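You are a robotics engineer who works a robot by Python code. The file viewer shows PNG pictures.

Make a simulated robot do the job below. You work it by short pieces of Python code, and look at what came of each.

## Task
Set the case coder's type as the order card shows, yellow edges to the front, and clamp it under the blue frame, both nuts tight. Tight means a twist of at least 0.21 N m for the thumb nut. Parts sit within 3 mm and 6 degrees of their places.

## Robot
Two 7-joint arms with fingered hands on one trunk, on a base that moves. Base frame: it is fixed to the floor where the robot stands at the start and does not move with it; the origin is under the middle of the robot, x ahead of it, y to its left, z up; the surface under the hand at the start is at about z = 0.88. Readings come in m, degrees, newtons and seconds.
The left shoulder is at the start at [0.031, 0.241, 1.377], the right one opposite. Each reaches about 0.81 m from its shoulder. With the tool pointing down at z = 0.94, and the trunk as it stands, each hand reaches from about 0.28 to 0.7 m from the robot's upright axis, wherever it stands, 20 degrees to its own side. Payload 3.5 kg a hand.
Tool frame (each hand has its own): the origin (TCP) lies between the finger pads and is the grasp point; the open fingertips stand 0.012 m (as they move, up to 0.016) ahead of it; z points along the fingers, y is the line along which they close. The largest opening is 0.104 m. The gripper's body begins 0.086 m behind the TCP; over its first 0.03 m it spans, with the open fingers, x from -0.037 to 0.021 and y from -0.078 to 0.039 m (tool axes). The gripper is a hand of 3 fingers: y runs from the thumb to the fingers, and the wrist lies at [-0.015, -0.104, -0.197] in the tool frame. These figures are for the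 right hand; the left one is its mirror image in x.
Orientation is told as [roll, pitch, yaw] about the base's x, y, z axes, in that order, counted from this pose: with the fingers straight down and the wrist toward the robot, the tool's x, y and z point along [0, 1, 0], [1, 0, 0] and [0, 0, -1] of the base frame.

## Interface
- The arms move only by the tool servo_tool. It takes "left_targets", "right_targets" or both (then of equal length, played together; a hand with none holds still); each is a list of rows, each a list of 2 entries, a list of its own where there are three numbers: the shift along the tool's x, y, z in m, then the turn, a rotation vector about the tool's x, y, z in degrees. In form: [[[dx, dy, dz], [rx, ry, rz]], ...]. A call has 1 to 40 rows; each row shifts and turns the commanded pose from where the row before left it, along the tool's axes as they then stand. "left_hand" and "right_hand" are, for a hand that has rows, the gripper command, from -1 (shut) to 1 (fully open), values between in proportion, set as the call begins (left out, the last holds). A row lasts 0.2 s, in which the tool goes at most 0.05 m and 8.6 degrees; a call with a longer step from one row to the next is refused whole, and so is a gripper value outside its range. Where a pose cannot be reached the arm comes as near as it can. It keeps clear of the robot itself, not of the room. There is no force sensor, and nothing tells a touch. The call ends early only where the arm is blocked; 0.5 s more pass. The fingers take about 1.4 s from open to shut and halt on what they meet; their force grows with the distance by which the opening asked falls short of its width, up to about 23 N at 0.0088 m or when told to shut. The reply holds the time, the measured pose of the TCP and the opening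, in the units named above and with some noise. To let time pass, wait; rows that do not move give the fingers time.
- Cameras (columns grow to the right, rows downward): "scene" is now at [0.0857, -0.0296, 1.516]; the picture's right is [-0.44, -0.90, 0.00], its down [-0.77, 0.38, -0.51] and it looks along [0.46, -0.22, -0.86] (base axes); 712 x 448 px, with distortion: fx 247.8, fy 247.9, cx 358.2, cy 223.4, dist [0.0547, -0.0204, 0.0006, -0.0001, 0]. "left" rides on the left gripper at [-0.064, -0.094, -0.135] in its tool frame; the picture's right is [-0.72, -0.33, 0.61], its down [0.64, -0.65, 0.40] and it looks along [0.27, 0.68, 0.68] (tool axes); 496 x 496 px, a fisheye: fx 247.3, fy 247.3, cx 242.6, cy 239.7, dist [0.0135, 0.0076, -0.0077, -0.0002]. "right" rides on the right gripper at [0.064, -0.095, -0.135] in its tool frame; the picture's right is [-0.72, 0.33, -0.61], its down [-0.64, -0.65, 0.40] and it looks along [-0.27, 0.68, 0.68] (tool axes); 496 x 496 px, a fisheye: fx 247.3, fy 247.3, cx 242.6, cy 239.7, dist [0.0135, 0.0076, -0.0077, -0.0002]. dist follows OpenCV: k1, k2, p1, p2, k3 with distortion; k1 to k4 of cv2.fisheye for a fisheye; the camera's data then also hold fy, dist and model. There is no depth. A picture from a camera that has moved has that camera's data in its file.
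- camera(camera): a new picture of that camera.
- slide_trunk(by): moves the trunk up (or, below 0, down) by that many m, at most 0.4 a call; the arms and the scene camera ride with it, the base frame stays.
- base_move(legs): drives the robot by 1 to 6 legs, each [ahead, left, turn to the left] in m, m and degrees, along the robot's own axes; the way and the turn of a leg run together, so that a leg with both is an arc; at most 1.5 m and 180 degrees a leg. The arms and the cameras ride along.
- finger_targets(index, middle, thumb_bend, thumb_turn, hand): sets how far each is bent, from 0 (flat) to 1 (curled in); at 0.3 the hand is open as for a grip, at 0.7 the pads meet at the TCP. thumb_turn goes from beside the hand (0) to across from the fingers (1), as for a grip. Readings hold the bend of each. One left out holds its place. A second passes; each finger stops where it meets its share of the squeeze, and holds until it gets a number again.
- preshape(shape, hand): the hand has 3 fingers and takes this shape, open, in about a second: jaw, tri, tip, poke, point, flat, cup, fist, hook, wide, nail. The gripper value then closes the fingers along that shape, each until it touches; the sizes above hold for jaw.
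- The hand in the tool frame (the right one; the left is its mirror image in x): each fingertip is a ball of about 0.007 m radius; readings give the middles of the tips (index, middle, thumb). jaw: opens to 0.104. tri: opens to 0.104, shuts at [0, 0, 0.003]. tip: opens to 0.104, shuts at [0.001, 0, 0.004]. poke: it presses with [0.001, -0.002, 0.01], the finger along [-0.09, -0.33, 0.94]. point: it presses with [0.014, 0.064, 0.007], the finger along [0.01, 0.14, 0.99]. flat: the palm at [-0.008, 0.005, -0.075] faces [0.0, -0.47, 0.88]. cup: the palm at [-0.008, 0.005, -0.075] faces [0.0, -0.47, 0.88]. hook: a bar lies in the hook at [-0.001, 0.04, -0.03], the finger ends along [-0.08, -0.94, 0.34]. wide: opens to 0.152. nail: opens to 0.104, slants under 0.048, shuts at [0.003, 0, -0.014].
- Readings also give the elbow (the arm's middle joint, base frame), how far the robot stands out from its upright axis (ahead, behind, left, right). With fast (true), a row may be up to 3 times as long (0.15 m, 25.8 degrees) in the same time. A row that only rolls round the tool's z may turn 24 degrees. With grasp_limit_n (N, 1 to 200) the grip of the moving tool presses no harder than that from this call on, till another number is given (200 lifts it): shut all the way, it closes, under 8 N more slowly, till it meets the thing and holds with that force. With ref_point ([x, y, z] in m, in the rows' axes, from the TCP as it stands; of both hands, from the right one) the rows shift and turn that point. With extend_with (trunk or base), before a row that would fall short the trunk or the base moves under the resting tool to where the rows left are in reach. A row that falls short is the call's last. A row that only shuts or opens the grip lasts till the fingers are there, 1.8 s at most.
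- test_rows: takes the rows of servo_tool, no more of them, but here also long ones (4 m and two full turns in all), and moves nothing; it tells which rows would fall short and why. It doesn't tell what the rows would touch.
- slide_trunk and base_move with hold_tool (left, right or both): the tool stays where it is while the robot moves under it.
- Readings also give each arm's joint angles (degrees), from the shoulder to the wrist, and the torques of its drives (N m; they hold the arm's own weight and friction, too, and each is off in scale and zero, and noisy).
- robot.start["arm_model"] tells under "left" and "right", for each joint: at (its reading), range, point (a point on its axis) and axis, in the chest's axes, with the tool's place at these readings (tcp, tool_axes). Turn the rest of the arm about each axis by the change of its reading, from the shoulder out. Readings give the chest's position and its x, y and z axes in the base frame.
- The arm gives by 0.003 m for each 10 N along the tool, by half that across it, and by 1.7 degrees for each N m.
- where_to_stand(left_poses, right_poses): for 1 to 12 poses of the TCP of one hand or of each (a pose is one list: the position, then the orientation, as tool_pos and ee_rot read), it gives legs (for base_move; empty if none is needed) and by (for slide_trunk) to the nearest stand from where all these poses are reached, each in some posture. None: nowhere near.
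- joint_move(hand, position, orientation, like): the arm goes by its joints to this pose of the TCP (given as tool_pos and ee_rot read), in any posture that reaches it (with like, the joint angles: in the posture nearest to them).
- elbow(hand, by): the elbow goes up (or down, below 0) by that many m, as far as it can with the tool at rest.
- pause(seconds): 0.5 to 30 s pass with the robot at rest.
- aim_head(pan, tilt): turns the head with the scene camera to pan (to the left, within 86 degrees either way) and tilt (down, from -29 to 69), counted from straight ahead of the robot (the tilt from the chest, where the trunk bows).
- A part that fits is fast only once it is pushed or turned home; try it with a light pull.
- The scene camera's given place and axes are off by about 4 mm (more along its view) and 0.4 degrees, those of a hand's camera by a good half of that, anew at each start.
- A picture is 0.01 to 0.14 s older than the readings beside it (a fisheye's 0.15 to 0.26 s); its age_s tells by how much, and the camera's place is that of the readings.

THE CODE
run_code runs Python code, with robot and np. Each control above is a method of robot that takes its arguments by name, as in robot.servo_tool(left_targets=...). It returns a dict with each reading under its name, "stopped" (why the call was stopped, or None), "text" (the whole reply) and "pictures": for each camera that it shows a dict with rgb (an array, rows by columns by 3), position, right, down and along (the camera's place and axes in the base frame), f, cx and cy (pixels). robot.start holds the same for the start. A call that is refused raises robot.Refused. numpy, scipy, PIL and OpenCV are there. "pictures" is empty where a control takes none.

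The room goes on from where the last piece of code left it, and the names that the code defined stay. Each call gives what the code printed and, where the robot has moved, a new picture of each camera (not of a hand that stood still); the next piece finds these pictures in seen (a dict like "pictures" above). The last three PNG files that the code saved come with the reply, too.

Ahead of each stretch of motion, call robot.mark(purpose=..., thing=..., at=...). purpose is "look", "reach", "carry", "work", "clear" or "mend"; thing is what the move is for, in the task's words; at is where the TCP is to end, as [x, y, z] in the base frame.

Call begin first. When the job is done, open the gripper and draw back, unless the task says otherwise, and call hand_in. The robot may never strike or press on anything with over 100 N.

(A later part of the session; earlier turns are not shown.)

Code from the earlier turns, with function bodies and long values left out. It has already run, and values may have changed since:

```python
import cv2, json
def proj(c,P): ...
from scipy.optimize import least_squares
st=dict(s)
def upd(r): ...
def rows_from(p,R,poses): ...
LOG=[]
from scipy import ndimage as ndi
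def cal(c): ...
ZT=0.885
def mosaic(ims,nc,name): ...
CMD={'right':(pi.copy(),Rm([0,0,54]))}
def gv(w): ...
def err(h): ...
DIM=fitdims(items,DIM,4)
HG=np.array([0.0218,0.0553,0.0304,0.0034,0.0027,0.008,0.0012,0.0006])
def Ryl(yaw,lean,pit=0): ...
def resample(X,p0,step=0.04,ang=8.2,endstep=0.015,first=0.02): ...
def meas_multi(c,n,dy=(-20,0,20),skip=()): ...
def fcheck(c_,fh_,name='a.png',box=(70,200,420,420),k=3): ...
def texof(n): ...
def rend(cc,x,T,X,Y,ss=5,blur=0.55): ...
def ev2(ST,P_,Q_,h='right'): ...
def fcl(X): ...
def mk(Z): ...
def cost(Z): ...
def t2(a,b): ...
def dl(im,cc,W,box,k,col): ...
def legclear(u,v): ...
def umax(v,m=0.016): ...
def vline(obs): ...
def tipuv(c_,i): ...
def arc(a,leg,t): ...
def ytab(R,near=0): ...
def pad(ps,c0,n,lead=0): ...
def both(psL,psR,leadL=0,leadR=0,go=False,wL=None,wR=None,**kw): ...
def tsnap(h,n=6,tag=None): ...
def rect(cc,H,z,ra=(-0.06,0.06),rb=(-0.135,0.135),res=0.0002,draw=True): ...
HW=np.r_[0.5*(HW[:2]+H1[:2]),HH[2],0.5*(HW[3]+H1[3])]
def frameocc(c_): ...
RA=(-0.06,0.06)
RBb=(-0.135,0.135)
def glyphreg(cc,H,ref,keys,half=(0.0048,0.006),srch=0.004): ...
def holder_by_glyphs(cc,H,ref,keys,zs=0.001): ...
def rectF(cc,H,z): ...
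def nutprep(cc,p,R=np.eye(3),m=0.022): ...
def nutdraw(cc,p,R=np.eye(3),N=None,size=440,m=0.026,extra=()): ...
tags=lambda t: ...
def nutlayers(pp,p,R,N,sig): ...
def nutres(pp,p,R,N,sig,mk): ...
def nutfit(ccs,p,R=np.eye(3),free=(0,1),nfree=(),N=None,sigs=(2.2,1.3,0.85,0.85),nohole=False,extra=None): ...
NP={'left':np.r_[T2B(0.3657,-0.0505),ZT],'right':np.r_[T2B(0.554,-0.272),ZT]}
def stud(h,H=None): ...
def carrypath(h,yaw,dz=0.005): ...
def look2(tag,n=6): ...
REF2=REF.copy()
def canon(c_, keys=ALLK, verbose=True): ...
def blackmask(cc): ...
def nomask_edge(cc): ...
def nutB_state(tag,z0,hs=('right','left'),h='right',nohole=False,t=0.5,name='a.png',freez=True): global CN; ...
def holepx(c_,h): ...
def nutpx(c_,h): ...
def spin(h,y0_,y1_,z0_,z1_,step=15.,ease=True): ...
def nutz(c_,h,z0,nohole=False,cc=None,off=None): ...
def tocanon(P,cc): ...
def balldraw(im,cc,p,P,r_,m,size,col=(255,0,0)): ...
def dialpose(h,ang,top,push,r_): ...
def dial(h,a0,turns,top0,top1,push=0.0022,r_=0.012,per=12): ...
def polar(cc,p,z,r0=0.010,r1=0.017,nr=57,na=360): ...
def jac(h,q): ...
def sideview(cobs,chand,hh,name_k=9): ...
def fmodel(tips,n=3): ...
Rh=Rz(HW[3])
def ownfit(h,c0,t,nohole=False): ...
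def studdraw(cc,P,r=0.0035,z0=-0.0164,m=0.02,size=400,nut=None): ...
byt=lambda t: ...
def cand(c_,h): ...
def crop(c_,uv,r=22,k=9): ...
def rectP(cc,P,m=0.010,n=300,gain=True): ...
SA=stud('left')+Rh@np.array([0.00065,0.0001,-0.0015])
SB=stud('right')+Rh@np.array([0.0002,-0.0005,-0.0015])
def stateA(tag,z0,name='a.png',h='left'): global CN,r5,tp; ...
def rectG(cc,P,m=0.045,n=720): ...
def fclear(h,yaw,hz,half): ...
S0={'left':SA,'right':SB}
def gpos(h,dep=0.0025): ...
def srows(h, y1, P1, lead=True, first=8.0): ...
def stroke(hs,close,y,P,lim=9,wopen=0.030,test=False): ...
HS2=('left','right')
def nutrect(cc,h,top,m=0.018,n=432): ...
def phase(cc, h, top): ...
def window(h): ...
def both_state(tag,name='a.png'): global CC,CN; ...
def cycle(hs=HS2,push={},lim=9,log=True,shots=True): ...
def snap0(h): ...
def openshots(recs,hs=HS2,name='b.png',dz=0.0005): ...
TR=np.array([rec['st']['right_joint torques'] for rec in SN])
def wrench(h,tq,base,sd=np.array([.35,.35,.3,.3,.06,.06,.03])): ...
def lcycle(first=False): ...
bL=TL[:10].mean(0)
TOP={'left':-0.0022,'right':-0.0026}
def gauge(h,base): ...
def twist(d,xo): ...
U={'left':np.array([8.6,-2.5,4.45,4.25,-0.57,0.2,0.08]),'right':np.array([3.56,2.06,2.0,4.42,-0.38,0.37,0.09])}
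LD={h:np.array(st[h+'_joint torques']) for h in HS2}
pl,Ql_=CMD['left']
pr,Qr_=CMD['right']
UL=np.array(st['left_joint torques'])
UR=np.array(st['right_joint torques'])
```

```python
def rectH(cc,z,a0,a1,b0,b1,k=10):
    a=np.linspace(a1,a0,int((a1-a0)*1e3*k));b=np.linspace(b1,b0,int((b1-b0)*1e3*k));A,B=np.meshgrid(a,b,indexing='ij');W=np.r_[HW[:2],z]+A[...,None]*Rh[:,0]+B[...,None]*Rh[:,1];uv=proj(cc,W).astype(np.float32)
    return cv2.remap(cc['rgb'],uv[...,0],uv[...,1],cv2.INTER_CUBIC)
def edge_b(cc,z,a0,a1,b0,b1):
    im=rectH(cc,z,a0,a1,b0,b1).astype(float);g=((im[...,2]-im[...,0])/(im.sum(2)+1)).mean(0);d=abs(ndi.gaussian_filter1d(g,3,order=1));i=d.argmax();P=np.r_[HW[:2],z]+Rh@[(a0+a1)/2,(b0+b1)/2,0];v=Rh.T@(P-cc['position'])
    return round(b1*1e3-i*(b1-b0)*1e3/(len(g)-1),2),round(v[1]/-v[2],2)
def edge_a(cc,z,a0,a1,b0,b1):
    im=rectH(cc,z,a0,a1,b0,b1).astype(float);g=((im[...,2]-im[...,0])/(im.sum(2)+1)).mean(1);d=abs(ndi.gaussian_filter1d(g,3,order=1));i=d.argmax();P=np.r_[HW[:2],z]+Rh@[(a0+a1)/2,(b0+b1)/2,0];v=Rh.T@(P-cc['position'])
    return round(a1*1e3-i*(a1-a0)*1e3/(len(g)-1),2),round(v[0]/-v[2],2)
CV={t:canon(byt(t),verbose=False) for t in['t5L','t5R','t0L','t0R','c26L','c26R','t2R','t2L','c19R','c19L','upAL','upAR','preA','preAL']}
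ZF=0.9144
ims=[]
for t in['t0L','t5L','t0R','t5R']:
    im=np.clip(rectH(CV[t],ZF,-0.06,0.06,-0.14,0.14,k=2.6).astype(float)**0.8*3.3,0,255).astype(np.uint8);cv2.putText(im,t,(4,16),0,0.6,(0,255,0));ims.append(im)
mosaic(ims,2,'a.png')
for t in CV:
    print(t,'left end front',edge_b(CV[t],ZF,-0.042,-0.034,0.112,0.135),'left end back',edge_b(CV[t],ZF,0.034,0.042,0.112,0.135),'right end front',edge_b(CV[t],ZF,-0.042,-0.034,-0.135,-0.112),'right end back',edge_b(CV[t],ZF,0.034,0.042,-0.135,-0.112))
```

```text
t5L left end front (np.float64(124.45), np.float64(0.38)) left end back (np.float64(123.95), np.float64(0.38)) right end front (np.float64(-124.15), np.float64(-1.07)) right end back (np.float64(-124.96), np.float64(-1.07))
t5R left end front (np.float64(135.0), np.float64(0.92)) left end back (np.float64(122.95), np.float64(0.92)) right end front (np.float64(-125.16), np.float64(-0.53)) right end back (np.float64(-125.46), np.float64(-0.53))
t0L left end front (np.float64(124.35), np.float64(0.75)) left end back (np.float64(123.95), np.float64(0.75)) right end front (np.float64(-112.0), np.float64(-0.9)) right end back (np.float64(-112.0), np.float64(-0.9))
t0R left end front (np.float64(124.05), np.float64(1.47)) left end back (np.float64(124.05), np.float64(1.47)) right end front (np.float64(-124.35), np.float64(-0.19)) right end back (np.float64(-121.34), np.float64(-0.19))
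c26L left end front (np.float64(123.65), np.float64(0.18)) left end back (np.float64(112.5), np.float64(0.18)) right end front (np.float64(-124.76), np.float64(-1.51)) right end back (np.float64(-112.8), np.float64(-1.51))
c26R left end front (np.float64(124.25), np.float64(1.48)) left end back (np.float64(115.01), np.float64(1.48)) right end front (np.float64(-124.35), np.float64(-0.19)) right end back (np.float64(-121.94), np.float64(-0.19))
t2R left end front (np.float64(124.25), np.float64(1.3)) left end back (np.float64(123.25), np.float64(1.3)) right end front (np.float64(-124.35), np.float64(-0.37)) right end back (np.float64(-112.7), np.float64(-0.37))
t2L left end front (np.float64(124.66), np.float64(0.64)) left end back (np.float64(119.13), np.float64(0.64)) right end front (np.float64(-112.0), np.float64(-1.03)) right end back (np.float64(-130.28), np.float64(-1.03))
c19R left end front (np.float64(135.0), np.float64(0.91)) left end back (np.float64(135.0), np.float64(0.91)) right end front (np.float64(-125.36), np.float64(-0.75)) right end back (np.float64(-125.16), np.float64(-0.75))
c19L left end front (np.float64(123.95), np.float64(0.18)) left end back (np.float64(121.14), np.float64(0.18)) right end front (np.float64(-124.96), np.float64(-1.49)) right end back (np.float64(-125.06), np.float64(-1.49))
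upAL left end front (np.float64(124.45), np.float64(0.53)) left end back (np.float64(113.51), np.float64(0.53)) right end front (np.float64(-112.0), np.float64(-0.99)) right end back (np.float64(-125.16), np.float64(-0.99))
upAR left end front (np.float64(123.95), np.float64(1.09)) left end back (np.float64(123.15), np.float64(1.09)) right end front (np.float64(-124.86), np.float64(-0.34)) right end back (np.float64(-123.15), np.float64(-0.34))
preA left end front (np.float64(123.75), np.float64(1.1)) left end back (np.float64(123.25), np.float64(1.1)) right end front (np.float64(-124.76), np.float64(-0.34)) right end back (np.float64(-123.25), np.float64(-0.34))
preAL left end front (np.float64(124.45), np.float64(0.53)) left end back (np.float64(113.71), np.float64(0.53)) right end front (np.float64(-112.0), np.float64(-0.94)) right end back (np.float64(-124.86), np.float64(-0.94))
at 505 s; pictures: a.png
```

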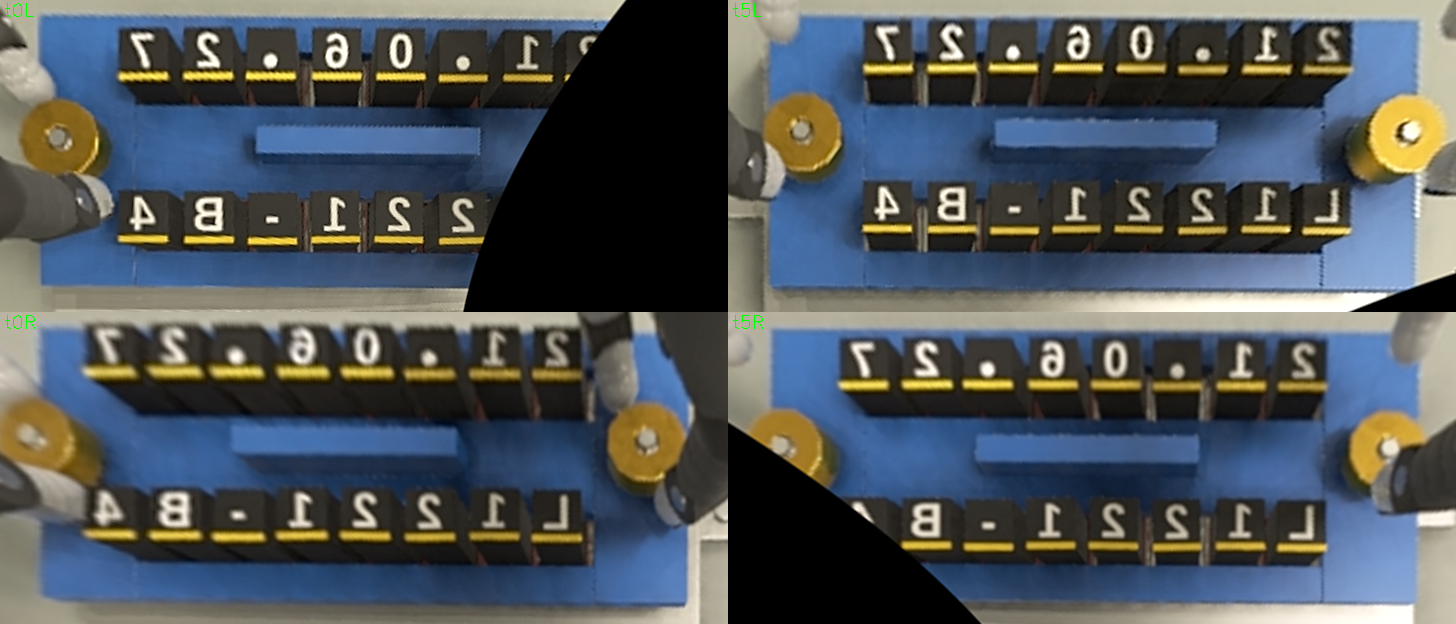

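```python
iA=[i for i,c in enumerate(LOG) if c['tag']=='nutA2'][-1];iB=[i for i,c in enumerate(LOG) if c['tag']=='nutB2'][-1]
RES={}
for nm,P0,iend in(('A',NP['left'],iA),('B',NP['right'],iB)):
    out=[]
    for i,c_ in enumerate(LOG[:iend+1]):
        if c_['cam']=='scene' or 'tp' not in c_ or 'occ' not in c_: continue
        cc=cal(c_);d=P0-cc['position'];D=np.linalg.norm(d)
        if D>0.5: continue
        uv=proj(cc,P0+[0,0,0.009]).ravel()
        if not(20<uv[0]<476 and 20<uv[1]<476) or np.hypot(uv[0]-243,uv[1]-240)>245: continue
        x,y=uv.round().astype(int);pt=c_['rgb'][y-14:y+15,x-14:x+15].astype(float);g=((pt[...,0]-pt[...,2]>45)&(pt[...,1]>0.55*pt[...,0])).sum()
        if g>40: out.append((i,c_['tag'],c_['cam'],round(D,3),round(np.degrees(np.arcsin(-d[2]/D))),(d[:2]/-d[2]).round(2).tolist(),int(g),c_.get('base')))
    RES[nm]=out
    for o in out: print(nm,o)
```

```text
right', np.float64(0.254), 40, [1.0, 0.67], 559, None)
A (18, 'grip1f', 'right', np.float64(0.254), 40, [0.99, 0.67], 615, [-0.0877, 0.1115, -8.1])
A (19, 'lift1f', 'right', np.float64(0.261), 42, [0.92, 0.62], 576, [-0.0877, 0.1115, -8.1])
A (20, 'low1f', 'right', np.float64(0.316), 36, [1.19, 0.66], 404, [-0.0877, 0.1115, -8.1])
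A (21, 'in1f', 'right', np.float64(0.313), 34, [1.3, 0.73], 402, None)
A (22, 'hoverdash', 'right', np.float64(0.292), 43, [1.07, -0.06], 463, [-0.0877, 0.1115, -8.1])
A (23, 'atdash', 'right', np.float64(0.271), 37, [1.32, -0.09], 500, None)
A (24, 'lowdash', 'right', np.float64(0.277), 43, [1.06, 0.24], 497, [-0.0877, 0.1115, -8.1])
A (25, 'indash', 'right', np.float64(0.268), 41, [1.12, 0.26], 505, None)
A (26, 'hover2c', 'right', np.float64(0.205), 75, [0.02, 0.26], 759, [-0.0877, 0.1115, -8.1])
A (27, 'at2c', 'right', np.float64(0.172), 72, [0.04, 0.32], 738, None)
A (28, 'low2c', 'right', np.float64(0.308), 38, [1.15, 0.56], 429, [-0.0877, 0.1115, -8.1])
A (29, 'in2c', 'right', np.float64(0.3), 36, [1.24, 0.62], 430, None)
A (32, 'low1l', 'right', np.float64(0.286), 41, [1.1, 0.35], 475, [-0.0877, 0.1115, -8.1])
A (33, 'in1l', 'right', np.float64(0.277), 39, [1.17, 0.37], 481, None)
A (34, 'hoverL', 'right', np.float64(0.253), 52, [-0.29, -0.72], 360, [-0.0877, 0.1115, -8.1])
A (35, 'atL', 'right', np.float64(0.228), 46, [-0.37, -0.9], 471, None)
A (40, 'low2b', 'right', np.float64(0.295), 40, [1.11, 0.46], 464, [-0.0877, 0.1115, -8.1])
A (41, 'in2b', 'right', np.float64(0.286), 38, [1.19, 0.49], 477, None)
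A (42, 'hover4', 'right', np.float64(0.363), 33, [0.81, -1.3], 289, [-0.0877, 0.1115, -8.1])
A (43, 'at4', 'right', np.float64(0.35), 28, [1.0, -1.59], 307, None)
A (44, 'low4', 'right', np.float64(0.266), 46, [0.27, 0.94], 555, [-0.0877, 0.1115, -8.1])
A (45, 'in4', 'right', np.float64(0.256), 44, [0.28, 1.01], 585, None)
A (46, 'atF', 'right', np.float64(0.447), 32, [-0.12, 1.57], 187, [-0.1501, -0.3687, 54.7])
A (70, 'over6', 'right', np.float64(0.263), 70, [0.35, -0.05], 572, None)
A (71, 'hover6', 'right', np.float64(0.218), 66, [0.43, -0.07], 764, [-0.0124, 0.0497, 8.3])
A (72, 'at6', 'right', np.float64(0.186), 61, [0.54, -0.09], 771, None)
A (73, 'low6', 'right', np.float64(0.323), 36, [0.09, 1.39], 332, [-0.0124, 0.0497, 8.3])
A (74, 'in6', 'right', np.float64(0.316), 33, [0.1, 1.51], 350, None)
A (75, 'hover2a', 'right', np.float64(0.261), 50, [-0.06, 0.85], 535, [-0.0124, 0.0497, 8.3])
A (76, 'at2a', 'right', np.float64(0.237), 44, [-0.06, 1.04], 560, None)
A (77, 'low2a', 'right', np.float64(0.292), 40, [0.04, 1.18], 412, [-0.0124, 0.0497, 8.3])
A (78, 'in2a', 'right', np.float64(0.283), 39, [0.01, 1.26], 425, None)
A (81, 'low0', 'right', np.float64(0.344), 34, [0.15, 1.49], 299, [-0.0124, 0.0497, 8.3])
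A (82, 'in0', 'right', np.float64(0.333), 32, [0.13, 1.61], 319, None)
A (83, 'hoverdot', 'right', np.float64(0.39), 31, [-0.21, -1.65], 269, [-0.0124, 0.0497, 8.3])
A (84, 'atdot', 'right', np.float64(0.374), 26, [-0.26, -2.05], 272, None)
A (85, 'lowdot', 'right', np.float64(0.359), 32, [0.18, 1.6], 269, [-0.0124, 0.0497, 8.3])
A (86, 'indot', 'right', np.float64(0.352), 30, [0.19, 1.72], 280, None)
A (87, 'hover7', 'right', np.float64(0.281), 46, [-0.23, -0.95], 549, [-0.0124, 0.0497, 8.3])
A (88, 'at7', 'right', np.float64(0.257), 39, [-0.3, -1.18], 620, None)
A (89, 'low7', 'right', np.float64(0.229), 56, [0.67, 0.12], 696, [-0.0124, 0.0497, 8.3])
A (90, 'in7', 'right', np.float64(0.219), 53, [0.74, 0.13], 681, None)
A (111, 'Lref', 'left', np.float64(0.25), 65, [0.47, -0.02], 630, None)
A (113, 'frameHL', 'left', np.float64(0.25), 65, [0.47, -0.02], 633, None)
A (115, 'frameHL2', 'left', np.float64(0.25), 65, [0.47, -0.02], 636, None)
A (117, 'frameHL3', 'left', np.float64(0.25), 65, [0.47, -0.02], 635, None)
A (118, 'nutB1', 'right', np.float64(0.383), 27, [-0.07, 1.93], 240, [-0.1339, -0.2549, -1.2])
A (119, 'nutA1', 'left', np.float64(0.209), 57, [0.65, 0.05], 676, None)
A (120, 'nutB2', 'right', np.float64(0.372), 23, [-0.1, 2.33], 237, [-0.1339, -0.2549, -1.2])
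A (121, 'nutA2', 'left', np.float64(0.186), 52, [0.78, 0.05], 741, None)
B (2, 'start', 'right', np.float64(0.48), 69, [0.33, -0.18], 209, None)
B (4, 'look1b', 'right', np.float64(0.379), 69, [0.21, 0.33], 317, None)
B (6, 'mid', 'right', np.float64(0.352), 56, [0.66, -0.12], 254, [0.0004, 0.0005, 0.1])
B (10, 'hoverB2', 'right', np.float64(0.204), 86, [0.01, -0.06], 756, [0.0004, 0.0005, 0.1])
B (11, 'atB', 'right', np.float64(0.169), 85, [0.02, -0.08], 719, [0.0004, 0.0005, 0.1])
B (12, 'gripB', 'right', np.float64(0.169), 85, [0.02, -0.08], 716, [0.0004, 0.0005, 0.1])
B (14, 'lowB', 'right', np.float64(0.429), 26, [1.53, -1.31], 62, [-0.0877, 0.1115, -8.1])
B (20, 'low1f', 'right', np.float64(0.405), 27, [1.75, -0.8], 206, [-0.0877, 0.1115, -8.1])
B (21, 'in1f', 'right', np.float64(0.401), 26, [1.89, -0.85], 204, None)
B (24, 'lowdash', 'right', np.float64(0.422), 26, [1.61, -1.22], 186, [-0.0877, 0.1115, -8.1])
B (25, 'indash', 'right', np.float64(0.417), 25, [1.71, -1.3], 183, None)
B (28, 'low2c', 'right', np.float64(0.409), 28, [1.7, -0.89], 210, [-0.0877, 0.1115, -8.1])
B (29, 'in2c', 'right', np.float64(0.402), 26, [1.83, -0.94], 202, None)
B (32, 'low1l', 'right', np.float64(0.418), 27, [1.65, -1.11], 199, [-0.0877, 0.1115, -8.1])
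B (33, 'in1l', 'right', np.float64(0.412), 25, [1.77, -1.2], 189, None)
B (36, 'lowL', 'right', np.float64(0.406), 28, [1.78, -0.67], 210, [-0.0877, 0.1115, -8.1])
B (37, 'inL', 'right', np.float64(0.402), 26, [1.93, -0.73], 197, None)
B (40, 'low2b', 'right', np.float64(0.411), 27, [1.66, -0.99], 205, [-0.0877, 0.1115, -8.1])
B (41, 'in2b', 'right', np.float64(0.405), 26, [1.78, -1.08], 202, None)
B (46, 'atF', 'right', np.float64(0.271), 62, [0.31, 0.42], 539, [-0.1501, -0.3687, 54.7])
B (51, 'lowfdot', 'right', np.float64(0.248), 43, [0.33, -1.03], 656, [-0.1501, -0.3687, 54.7])
B (52, 'infdot', 'right', np.float64(0.236), 41, [0.32, -1.1], 598, None)
B (68, 'frame9', 'right', np.float64(0.373), 64, [0.3, 0.39], 338, None)
B (98, 'lowf2', 'left', np.float64(0.338), 34, [1.31, -0.69], 348, [-0.1339, -0.2549, -1.2])
B (99, 'inf2', 'left', np.float64(0.329), 31, [1.44, -0.77], 356, None)
B (100, 'rel8', 'left', np.float64(0.33), 31, [1.45, -0.77], 354, None)
B (101, 'hover1r', 'right', np.float64(0.207), 76, [0.01, -0.25], 769, [-0.1339, -0.2549, -1.2])
B (102, 'at1r', 'right', np.float64(0.171), 73, [-0.0, -0.31], 752, None)
B (103, 'high1r', 'right', np.float64(0.372), 35, [1.29, -0.59], 253, [-0.1339, -0.2549, -1.2])
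B (104, 'low1r', 'right', np.float64(0.357), 32, [1.44, -0.65], 268, [-0.1339, -0.2549, -1.2])
B (105, 'in1r', 'right', np.float64(0.351), 30, [1.56, -0.7], 279, None)
B (106, 'frameG', 'right', np.float64(0.267), 43, [0.52, 0.94], 536, [-0.1339, -0.2549, -1.2])
B (107, 'frameG2', 'right', np.float64(0.246), 38, [0.6, 1.13], 588, [-0.1339, -0.2549, -1.2])
B (109, 'frameG3', 'right', np.float64(0.246), 38, [0.59, 1.12], 600, [-0.1339, -0.2549, -1.2])
B (110, 'frameG4', 'right', np.float64(0.256), 41, [0.54, 1.02], 553, [-0.1339, -0.2549, -1.2])
B (111, 'Lref', 'left', np.float64(0.416), 33, [0.93, -1.23], 244, None)
B (112, 'frameH', 'right', np.float64(0.372), 34, [1.47, -0.17], 287, [-0.1339, -0.2549, -1.2])
B (113, 'frameHL', 'left', np.float64(0.416), 33, [0.93, -1.23], 253, None)
B (114, 'frameH2', 'right', np.float64(0.365), 33, [1.55, -0.18], 294, [-0.1339, -0.2549, -1.2])
B (115, 'frameHL2', 'left', np.float64(0.416), 33, [0.93, -1.23], 254, None)
B (116, 'frameH3', 'right', np.float64(0.357), 30, [1.7, -0.19], 300, [-0.1339, -0.2549, -1.2])
B (117, 'frameHL3', 'left', np.float64(0.416), 33, [0.93, -1.23], 252, None)
B (118, 'nutB1', 'right', np.float64(0.209), 57, [0.52, 0.37], 673, [-0.1339, -0.2549, -1.2])
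B (119, 'nutA1', 'left', np.float64(0.385), 27, [1.23, -1.51], 251, None)
B (120, 'nutB2', 'right', np.float64(0.184), 53, [0.6, 0.46], 773, [-0.1339, -0.2549, -1.2])
at 505 s; pictures: none, as the robot has not moved
```

```python
def goldcent(cc,P0):
    uv=proj(cc,P0+[0,0,0.006]).ravel();x,y=uv.round().astype(int);r=30;x0,y0=max(0,x-r),max(0,y-r);pt=cc['rgb'][y0:y+r,x0:x+r].astype(float);m=(pt[...,0]-pt[...,2]>45)&(pt[...,1]>0.55*pt[...,0])
    lab,n=ndi.label(m);k=np.argmax(np.bincount(lab.ravel())[1:])+1;yy,xx=np.nonzero(lab==k);c=np.array([xx.mean()+x0,yy.mean()+y0])
    o=least_squares(lambda p:proj(cc,np.r_[p,ZT+0.006]).ravel()-c,P0[:2]);return np.r_[o.x,ZT]
for nm,P0,grp in(('A',NP['left'],range(14,46)),('A',NP['left'],range(70,91)),('B',NP['right'],range(98,121))):
    rows=[]
    for o in RES[nm]:
        if o[0] not in grp or o[3]>0.385: continue
        cc=nomask_edge(cal(LOG[o[0]]));p0=goldcent(cc,P0);p_,_,_,e=nutfit([cc],p0,free=(0,1),sigs=(1.6,1.0,0.85),nohole=True);d=p_+[0,0,0.005]-cc['position'];rows.append(np.r_[p_[:2]*1e3,d[:2]/-d[2],e,o[0]])
    X=np.array(rows);ok=X[:,4]<14
    for it in range(3):
        n=len(X);A=np.vstack([np.c_[np.ones(n),np.zeros(n),X[:,2]],np.c_[np.zeros(n),np.ones(n),X[:,3]]]);y=np.r_[X[:,0],X[:,1]];k=np.r_[ok,ok];c=np.linalg.lstsq(A[k],y[k],rcond=None)[0];res=(y-A@c).reshape(2,n).T;ok&=np.linalg.norm(res,axis=1)<max(2.0,2.2*np.sqrt((res[ok]**2).sum(1).mean()))
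    sd=res[ok].std();print(nm,grp,'xy',c[:2].round(1),'head raised by %.2f +- %.2f'%(c[2],sd*np.sqrt(np.linalg.inv(A[k].T@A[k])[2,2])),'n',ok.sum(),'sd',round(sd,2))
ims=[]
for t,P0 in(('atdot',NP['left']),('nutB2',NP['left']),('at4',NP['left']),('in6',NP['left']),('frameH3',NP['right']),('in1r',NP['right'])):
    c_=byt(t);cc=cal(c_);p0=goldcent(cc,P0);ims.append(crop(c_,proj(cc,p0+[0,0,0.006]).ravel(),r=22,k=10))
mosaic(ims,3,'a.png')
ims=[]
for t,h in(('t0R','left'),('c26R','left'),('t2R','left'),('c26L','right'),('t5L','right'),('t3L','right')):
    c_=byt(t);cc=canon(c_,verbose=False);ims.append(crop(c_,proj(cc,S0[h]+[0,0,-0.008]).ravel(),r=22,k=10))
mosaic(ims,3,'b.png')
```

```text
A range(14, 46) xy [ 326.4 -171. ] head raised by 0.95 +- 0.28 n 26 sd 1.2
A range(70, 91) xy [ 326.4 -171.3] head raised by 1.41 +- 0.29 n 17 sd 1.39
B range(98, 121) xy [ 429.2 -443.9] head raised by 1.42 +- 0.23 n 18 sd 0.92
Traceback (most recent call last):
  File "code232", line 20, in <module>
    c_=byt(t);cc=canon(c_,verbose=False);ims.append(crop(c_,proj(cc,S0[h]+[0,0,-0.008]).ravel(),r=22,k=10))
                 ~~~~~^^^^^^^^^^^^^^^^^^
  File "code175", line 7, in canon
    cc=cal(c_);H_,n_,sd=holder_by_glyphs(cc,HW,REF2,keys,zs=0.002);Q=Rz(HW[3]-H_[3]);o=dict(cc);o['position']=Q@(np.asarray(cc['position'])-H_[:3])+HW[:3]
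                        ~~~~~~~~~~~~~~~~^^^^^^^^^^^^^^^^^^^^^^^^^^
  File "code164", line 13, in holder_by_glyphs
    o=glyphreg(cc,H,ref,keys);o=o[o[:,4]>0.85];cp_=Rz(H[3]).T@(cc['position']-H[:3]-[0,0,DIM[5]])
  File "code164", line 7, in glyphreg
    a=(0.5 if r_=='b' else -0.5)*HG[1]+0.0015;b=(4.5-i)*HG[0];y,x=int(round((RA[1]-a)/RES)),int(round((RBb[1]-b)/RES));hy,hx,s_=int(half[1]/RES),int(half[0]/RES),int(srch/RES)
                                                                            ~~~~~~~~~^~~~
TypeError: unsupported operand type(s) for /: 'float' and 'dict'
at 505 s; pictures: a.png
```

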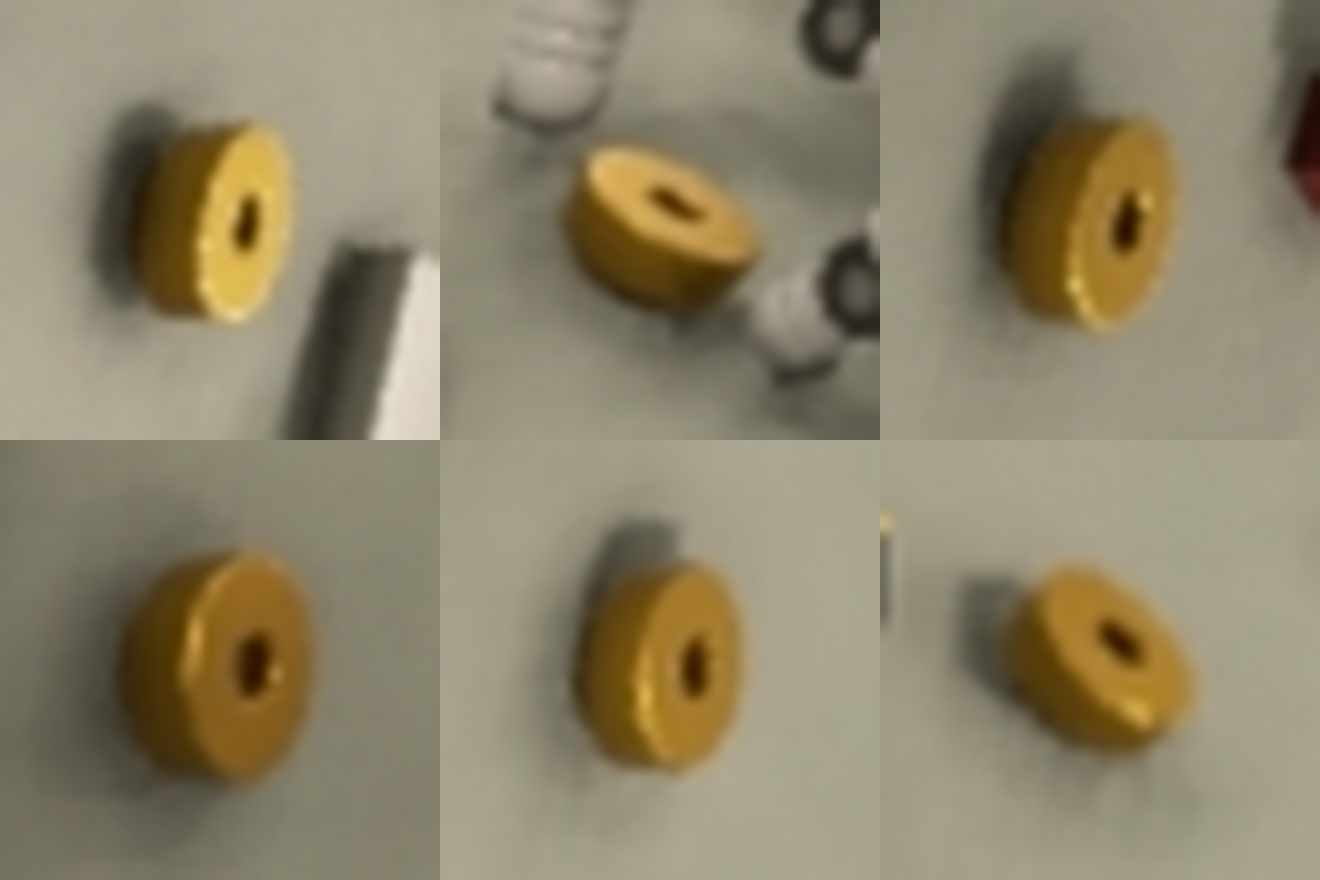

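```python
NUTV=RES; print(RA,RBb,np.shape(REF2),DIM,HG)
RES=round((RA[1]-RA[0])/np.shape(REF2)[0],5);print(RES,(RBb[1]-RBb[0])/np.shape(REF2)[1])
canon(byt('upAR'))
def gapdraw(cc,h,size=480,m=0.026):
    P=np.r_[S0[h][:2],ZF];t=np.linspace(0,6.283,60);ce=proj(cc,P+[0,0,0.006]).ravel();hs=cc['f']*m/np.linalg.norm(P-cc['position']);k=size/2/hs;Mx=np.array([[k,0,size/2-ce[0]*k],[0,k,size/2-ce[1]*k]]);im=cv2.warpAffine(np.clip(cc['rgb'].astype(float)**0.8*3.4,0,255).astype(np.uint8),Mx,(size,size),flags=cv2.INTER_LANCZOS4)
    for r_,z_,col in((0.0138,0,(255,0,0)),(0.0032,0.0149,(255,0,255))):
        for q in proj(cc,np.c_[r_*np.cos(t),r_*np.sin(t),0*t+z_]+P)@Mx[:,:2].T+Mx[:,2]: cv2.circle(im,tuple(q.round().astype(int).tolist()),1,col,-1)
    return im
mosaic([gapdraw(canon(byt(t),verbose=False),h) for t,h in(('c26R','left'),('t5L','left'),('preA','left'),('c26L','right'),('t5L','right'),('t0R','right'))],3,'b.png')
```

```text
(-0.06, 0.06) (-0.135, 0.135) (600, 1350) [0.02559503 0.01805264 0.0130329  0.01763515 0.01666276 0.03469785 0.00237206] [0.02185 0.0555  0.0306  0.0036  0.003   0.009   0.002   0.0005 ]
0.0002 0.0002
  right holder [0.29 0.61 0.22 0.07] 16 0.07
at 505 s; pictures: b.png
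```

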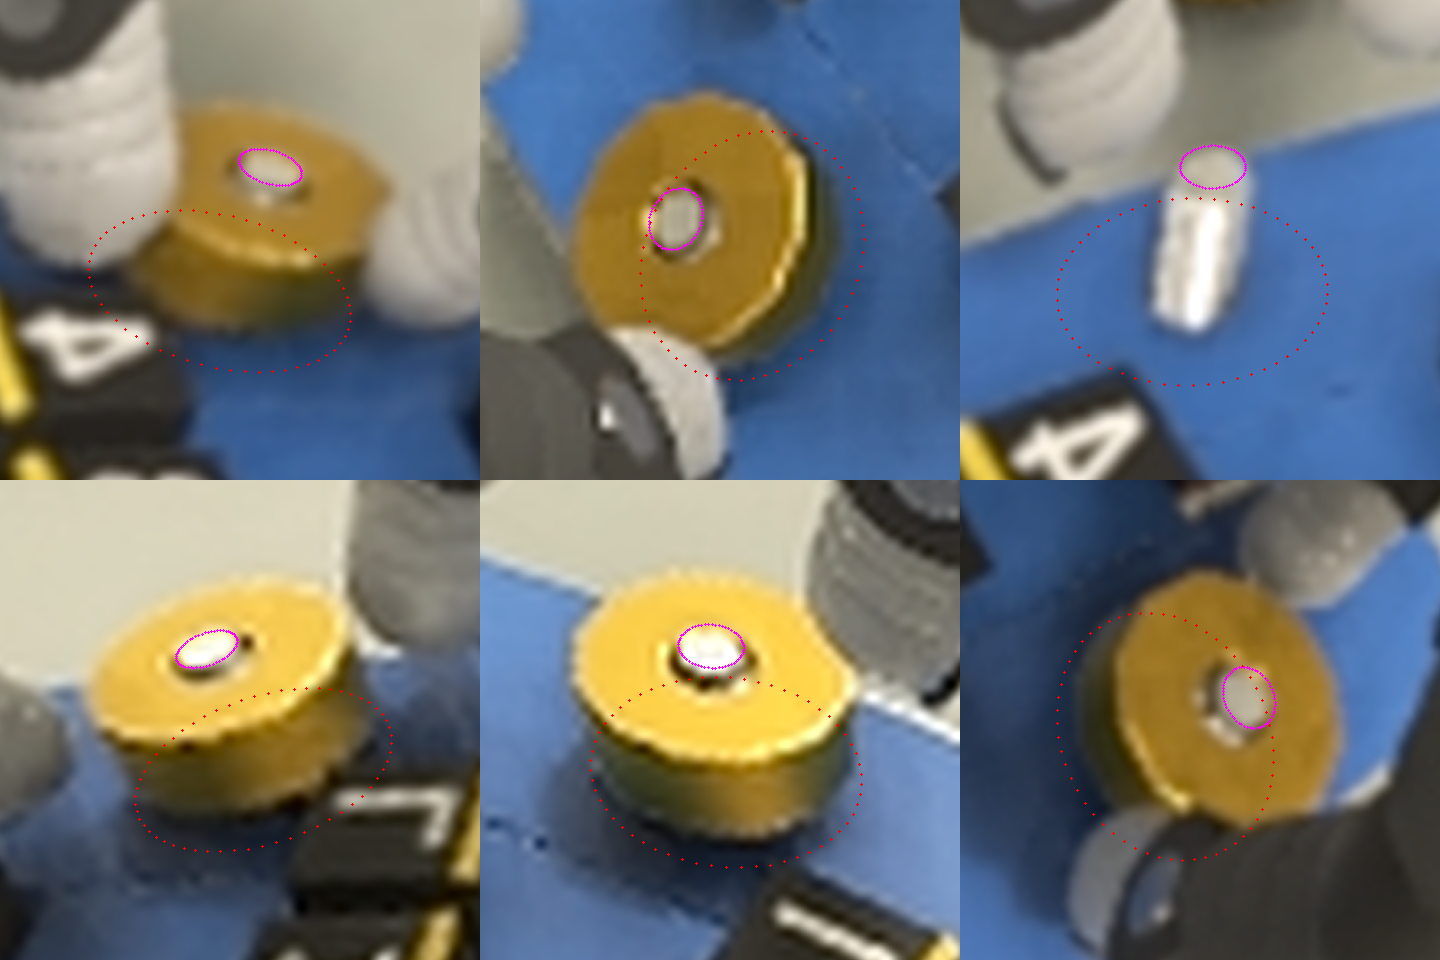

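```python
def nrect(cc,p,z,m=0.035,n=280):
    a=np.linspace(m,-m,n);A,B=np.meshgrid(a,a,indexing='ij');W=np.stack([p[0]+A,p[1]+B,0*A+z],-1);uv=proj(cc,W).astype(np.float32);return cv2.remap(cc['rgb'],uv[...,0],uv[...,1],cv2.INTER_CUBIC)
VS=[]
for o in NUTV['B']:
    if o[0] not in range(98,121) or o[3]>0.385 or o[1] in('rel8','frameG3','nutB2'): continue
    cc=nomask_edge(cal(LOG[o[0]]));p0=goldcent(cc,NP['right']);p0[2]=ZT+0.0012;p_,_,_,e=nutfit([cc],p0,free=(0,1),sigs=(1.6,1.0,0.85),nohole=True);d=p_-cc['position'];VS.append((o[1],cc,p_,d[:2]/-d[2]))
ims=[]
for t,cc,p_,s_ in VS:
    im=nrect(cc,p_,p_[2]).astype(float);g=np.median(im.reshape(-1,3),0);im=np.clip((im/g-0.35)*230,0,255).astype(np.uint8);cv2.circle(im,(140,140),55,(255,0,0),1);im[140,::4]=(0,0,255);im[::4,140]=(0,0,255);cv2.putText(im,'%s %.2f %.2f'%(t,*s_),(3,14),0,0.45,(0,0,255));ims.append(im)
mosaic(ims[:15],5,'a.png');print(len(ims))
```

```text
15
at 505 s; pictures: a.png
```

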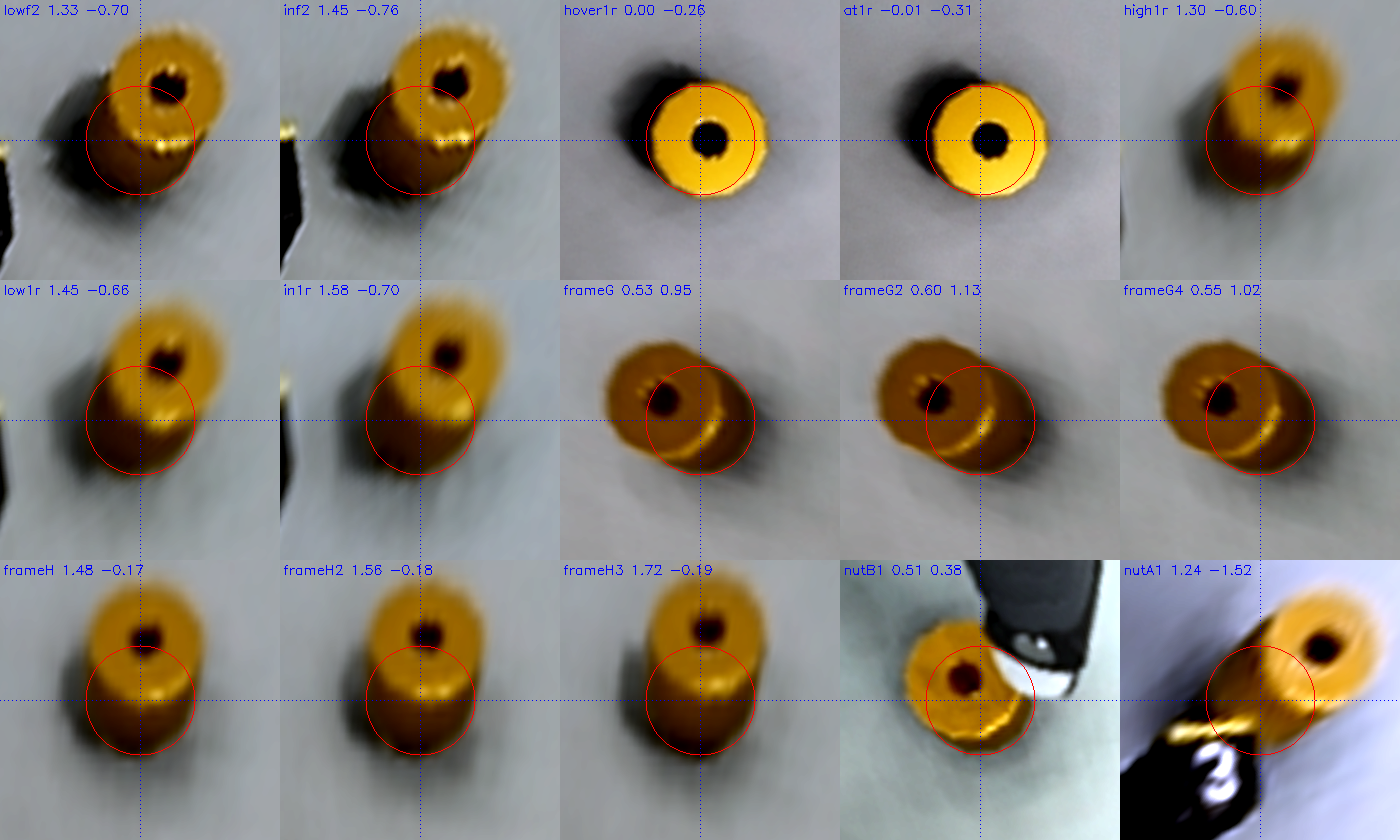

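```python
PT={'left':SA+Rh@np.array([-0.0013+0.0004,0.0014,-0.0036]),'right':SB+Rh@np.array([0.0021+0.0006,0.0,-0.0032])}
Y0={'left':-1,'right':-4}
robot.mark(purpose='reach',thing='both thumb nuts',at=PT['right'].tolist())
PS={}
for h in HS2:
    p,R=CMD[h];Q=Ryl(Y0[h],0);PS[h]=[(np.r_[PT[h][:2],PT[h][2]+z],Q) for z in(0.015,0.006,0.0012,0.0)]
both(PS['left'],PS['right'],go=True,wL=0.034,wR=0.034)
B0={h:np.array(st[h+'_joint torques']) for h in HS2};E0={h:err(h) for h in HS2};print(B0,E0)
both_state('u0');print([phase(CC[h],h,TOP[h]+0.0005) for h in HS2])
```

```text
rows 4 arms 0.024 card 0.156 [ 44.  25. -80. 112.  12. -77.  64.] [-10.  18. -31. 132. -22. -92.  54.] ok
{'left': array([ 8.45, -2.75,  4.29,  3.84, -0.57,  0.26,  0.1 ]), 'right': array([ 2.25,  1.01,  0.9 ,  4.36, -0.37,  0.4 ,  0.1 ])} {'left': (array([ 0.2,  0.3, -1. ]), array([ 0.13,  0.06, -0.  ])), 'right': (array([-1.6,  2.7,  0.5]), array([ 0.17,  0.14, -0.  ]))}
left top -1.1 (exp -2.20) 7.8 tcp [ 1.3  0.3 -2.9] cmd [-0.9  1.4 -3.6] yaw -1.0 tips [[-0.2, 24.4, 4.1], [-0.1, -24.7, 3.2]] turn 1602
right top -2.39 (exp -2.60) 5.7 tcp [ 0.9 -0.1 -2.7] cmd [ 2.7  0.  -3.2] yaw -4.0 tips [[-0.2, 24.1, 4.1], [0.3, -24.9, 2.7]] turn 1305
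[(16.3, 0.11, 131, 0.14), (9.8, 0.17, 131, 0.21)]
at 506 s; pictures: scene, right, left, a.png
```

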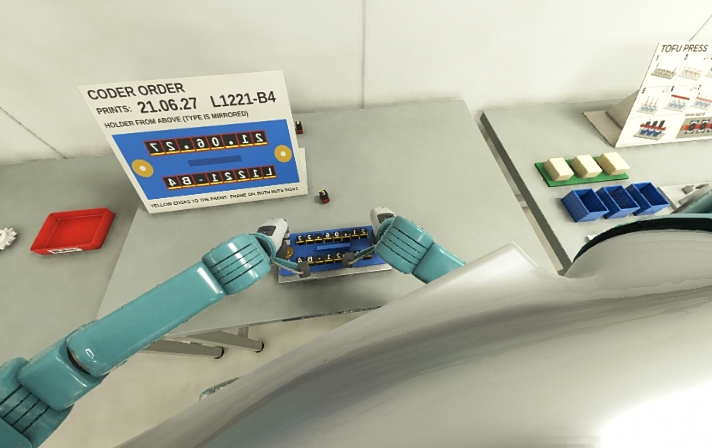

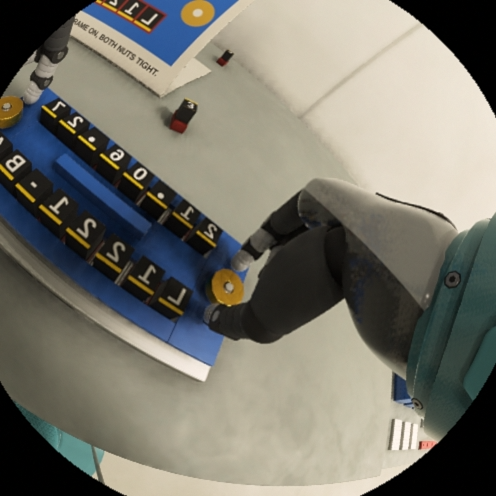

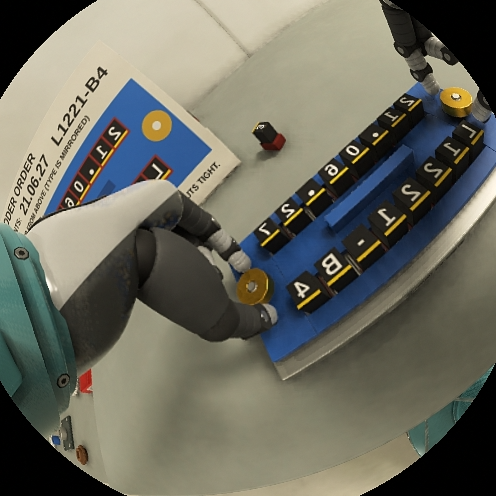

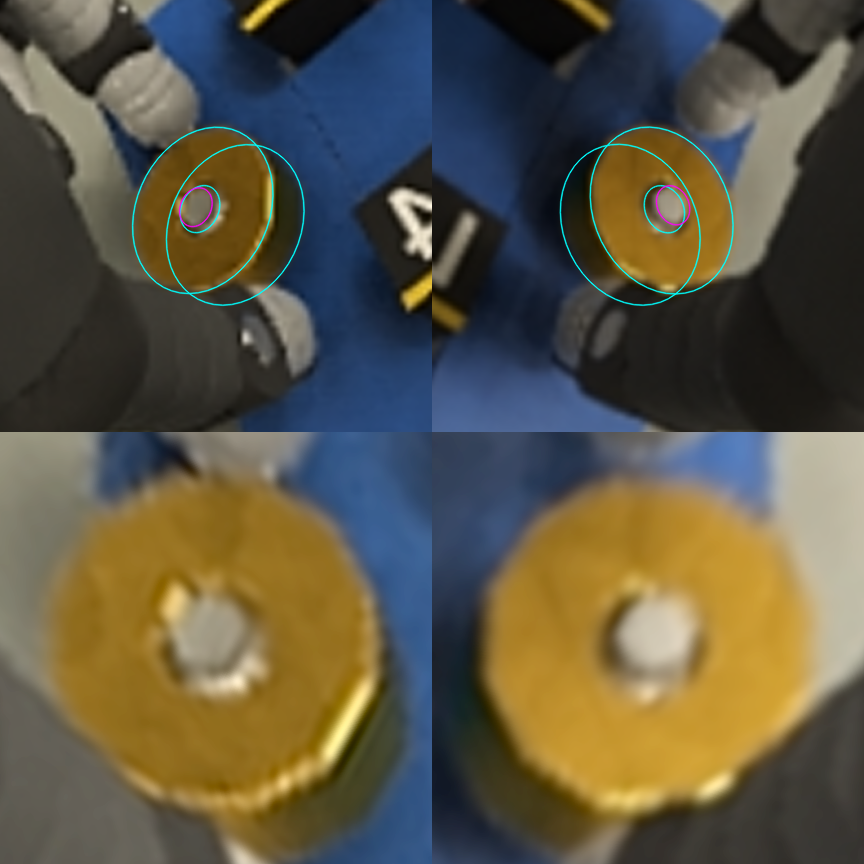

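```python
robot.mark(purpose='work',thing='both thumb nuts',at=PT['right'].tolist())
AXT={'left':PT['left']+Rh@np.array([-0.0008,-0.0002,-0.0006]),'right':PT['right']+Rh@np.array([-0.0002,0,-0.0009])}
kw={}
for h in HS2:
    p,R=CMD[h];kw[h+'_targets']=rows_from(p,R,[(AXT[h],R)])+[[[0,0,0],[0,0,0]]];CMD[h]=(AXT[h].copy(),R)
upd(robot.servo_tool(**kw,left_hand=gv(0.002),right_hand=gv(0.002),grasp_limit_n=24))
XO={h:0. for h in HS2};BB=B0
for h in HS2: print(h,gauge(h,B0[h]))
twist({'left':24,'right':24},{'left':0.0032,'right':0.0026})
RUN={'left':bL,'right':TR[:-1].mean(0)}
for h in HS2: print(h,'vs running baseline',gauge(h,RUN[h]))
both_state('u1');print([phase(CC[h],h,TOP[h]+0.0005) for h in HS2])
```

```text
left {'Mz': -0.039, 'F': array([ 0.7, -2. , -0.8]), 'thx': np.float64(0.1), 'inx': np.float64(0.3), 'y': array([ 19.2, -19.2]), 'e': array([ 0.6,  0.7, -0.4]), 'tq': [-0.3, 0.08, 0.05]}
right {'Mz': -0.03, 'F': array([ 0.6, -0.6, -0.9]), 'thx': np.float64(-0.5), 'inx': np.float64(0.9), 'y': array([ 18. , -20.3]), 'e': array([ 1.1, -2.8, -1.2]), 'tq': [-0.27, 0.47, 0.14]}
left yaw -25.0 xo 0.0032 {'Mz': -0.372, 'F': array([-3.6, -2.9, -4.9]), 'thx': np.float64(-8.0), 'inx': np.float64(0.7), 'y': array([ 17.5, -17.3]), 'e': array([ 1.1, -0.1,  0.3]), 'tq': [0.33, 1.16, 0.01]} rot [ 0.07 -0.21  0.7 ]
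right yaw -28.0 xo 0.0026 {'Mz': -0.076, 'F': array([ 2.3, -2.9, -3.7]), 'thx': np.float64(-5.2), 'inx': np.float64(3.1), 'y': array([ 16.2, -18.7]), 'e': array([-1.3, -1.1, -0.3]), 'tq': [-0.16, 0.74, 0.19]} rot [ 0.22  0.06 -0.  ]
left vs running baseline {'Mz': -0.213, 'F': array([-3.2,  0.8, -1.4]), 'thx': np.float64(-8.0), 'inx': np.float64(0.7), 'y': array([ 17.5, -17.3]), 'e': array([ 1.1, -0.1,  0.3]), 'tq': [0.33, 1.16, 0.01]}
right vs running baseline {'Mz': 0.07, 'F': array([1.5, 0.5, 1. ]), 'thx': np.float64(-5.2), 'inx': np.float64(3.1), 'y': array([ 16.2, -18.7]), 'e': array([-1.3, -1.1, -0.3]), 'tq': [-0.16, 0.74, 0.19]}
left top -1.83 (exp -2.20) 9.0 tcp [ 2.2  3.9 -4.8] cmd [-0.3  4.1 -4.2] yaw -24.3 tips [[0.7, 17.5, 3.9], [-8.0, -17.3, 1.9]] turn 1602
right top -2.01 (exp -2.60) 5.0 tcp [ 2.   2.5 -4.5] cmd [ 3.7  2.3 -4.1] yaw -28.0 tips [[3.1, 16.2, 3.9], [-5.2, -18.7, 1.5]] turn 1305
[(12.8, 0.18, 101, 0.54), (11.3, 0.15, 111, 0.35)]
at 508 s; pictures: scene, right, left, a.png
```

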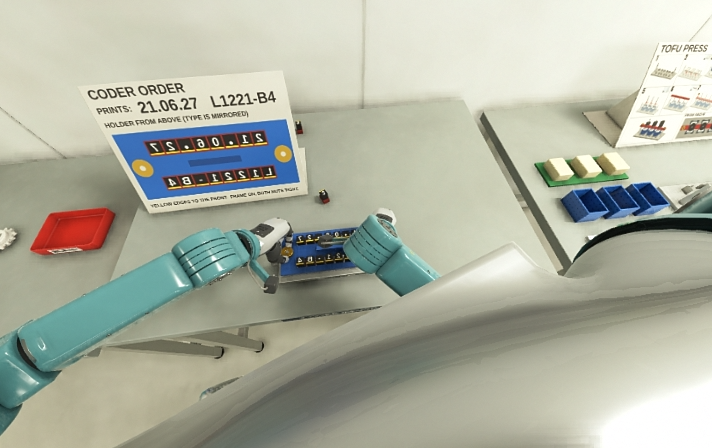

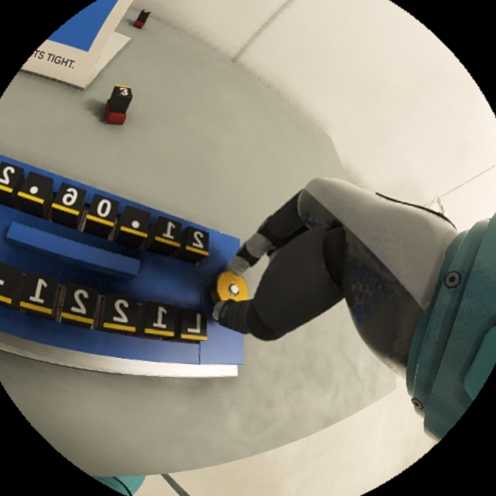

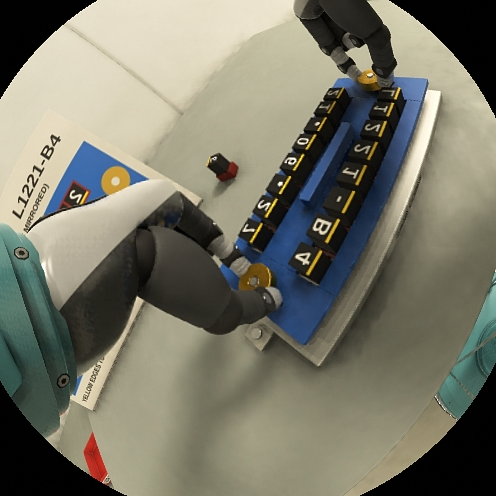

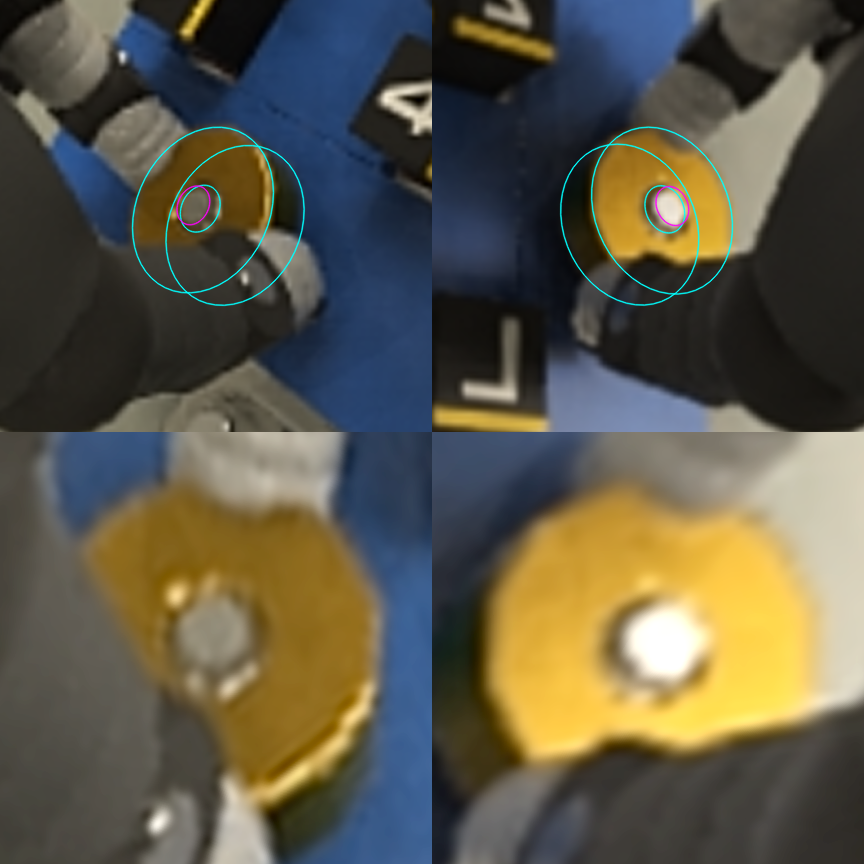

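```python
twist({'left':3,'right':6},{'left':0.0033,'right':0.0017})
for h in HS2: print(h,'vs running baseline',gauge(h,RUN[h]),st[h+'_joint torques'],st[h+'_joint angles'])
LD={h:np.array(st[h+'_joint torques']) for h in HS2}
both_state('u2');print([phase(CC[h],h,TOP[h]+0.0005) for h in HS2])
```

```text
left yaw -28.0 xo 0.0033 {'Mz': -0.4, 'F': array([-0.2, -2.8, -5. ]), 'thx': np.float64(-5.3), 'inx': np.float64(0.7), 'y': array([ 17.5, -16.3]), 'e': array([-1.2, -0.9,  0.4]), 'tq': [-0.33, 0.59, -0.16]} rot [-0.14  0.01  0.7 ]
right yaw -34.0 xo 0.0017 {'Mz': -0.281, 'F': array([-1.1, -4.4, -4.5]), 'thx': np.float64(-2.6), 'inx': np.float64(-0.8), 'y': array([ 15.5, -18.7]), 'e': array([-0.6, -1.6, -0.3]), 'tq': [-0.27, -0.09, 0.23]} rot [0.  0.  0.5]
left vs running baseline {'Mz': -0.239, 'F': array([ 0.3,  1.1, -1. ]), 'thx': np.float64(-5.3), 'inx': np.float64(0.7), 'y': array([ 17.5, -16.3]), 'e': array([-1.2, -0.9,  0.4]), 'tq': [-0.33, 0.59, -0.16]} [9.29, -2.37, 5.31, 4.83, -0.33, 0.59, -0.16] [51.3, 32.0, -84.5, 110.6, 28.6, -55.7, 39.8]
right vs running baseline {'Mz': -0.136, 'F': array([-1.8, -0.7,  0.5]), 'thx': np.float64(-2.6), 'inx': np.float64(-0.8), 'y': array([ 15.5, -18.7]), 'e': array([-0.6, -1.6, -0.3]), 'tq': [-0.27, -0.09, 0.23]} [2.36, -1.55, -0.29, 4.48, -0.27, -0.09, 0.23] [-7.3, 3.2, -30.8, 124.8, -40.7, -105.0, 68.8]
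left top -1.66 (exp -2.20) 9.8 tcp [ 1.8  3.2 -4.1] cmd [-0.2  4.1 -4.2] yaw -27.3 tips [[0.7, 17.5, 3.9], [-5.3, -16.3, 2.8]] turn 1602
right top -1.71 (exp -2.60) 5.0 tcp [ 1.8  1.4 -4.5] cmd [ 3.4  1.4 -4.1] yaw -33.5 tips [[-0.8, 15.5, 2.8], [-2.6, -18.7, 1.9]] turn 1305
[(11.9, 0.14, 102, 0.54), (5.8, 0.37, 97, 0.28)]
at 510 s; pictures: scene, right, left, a.png
```

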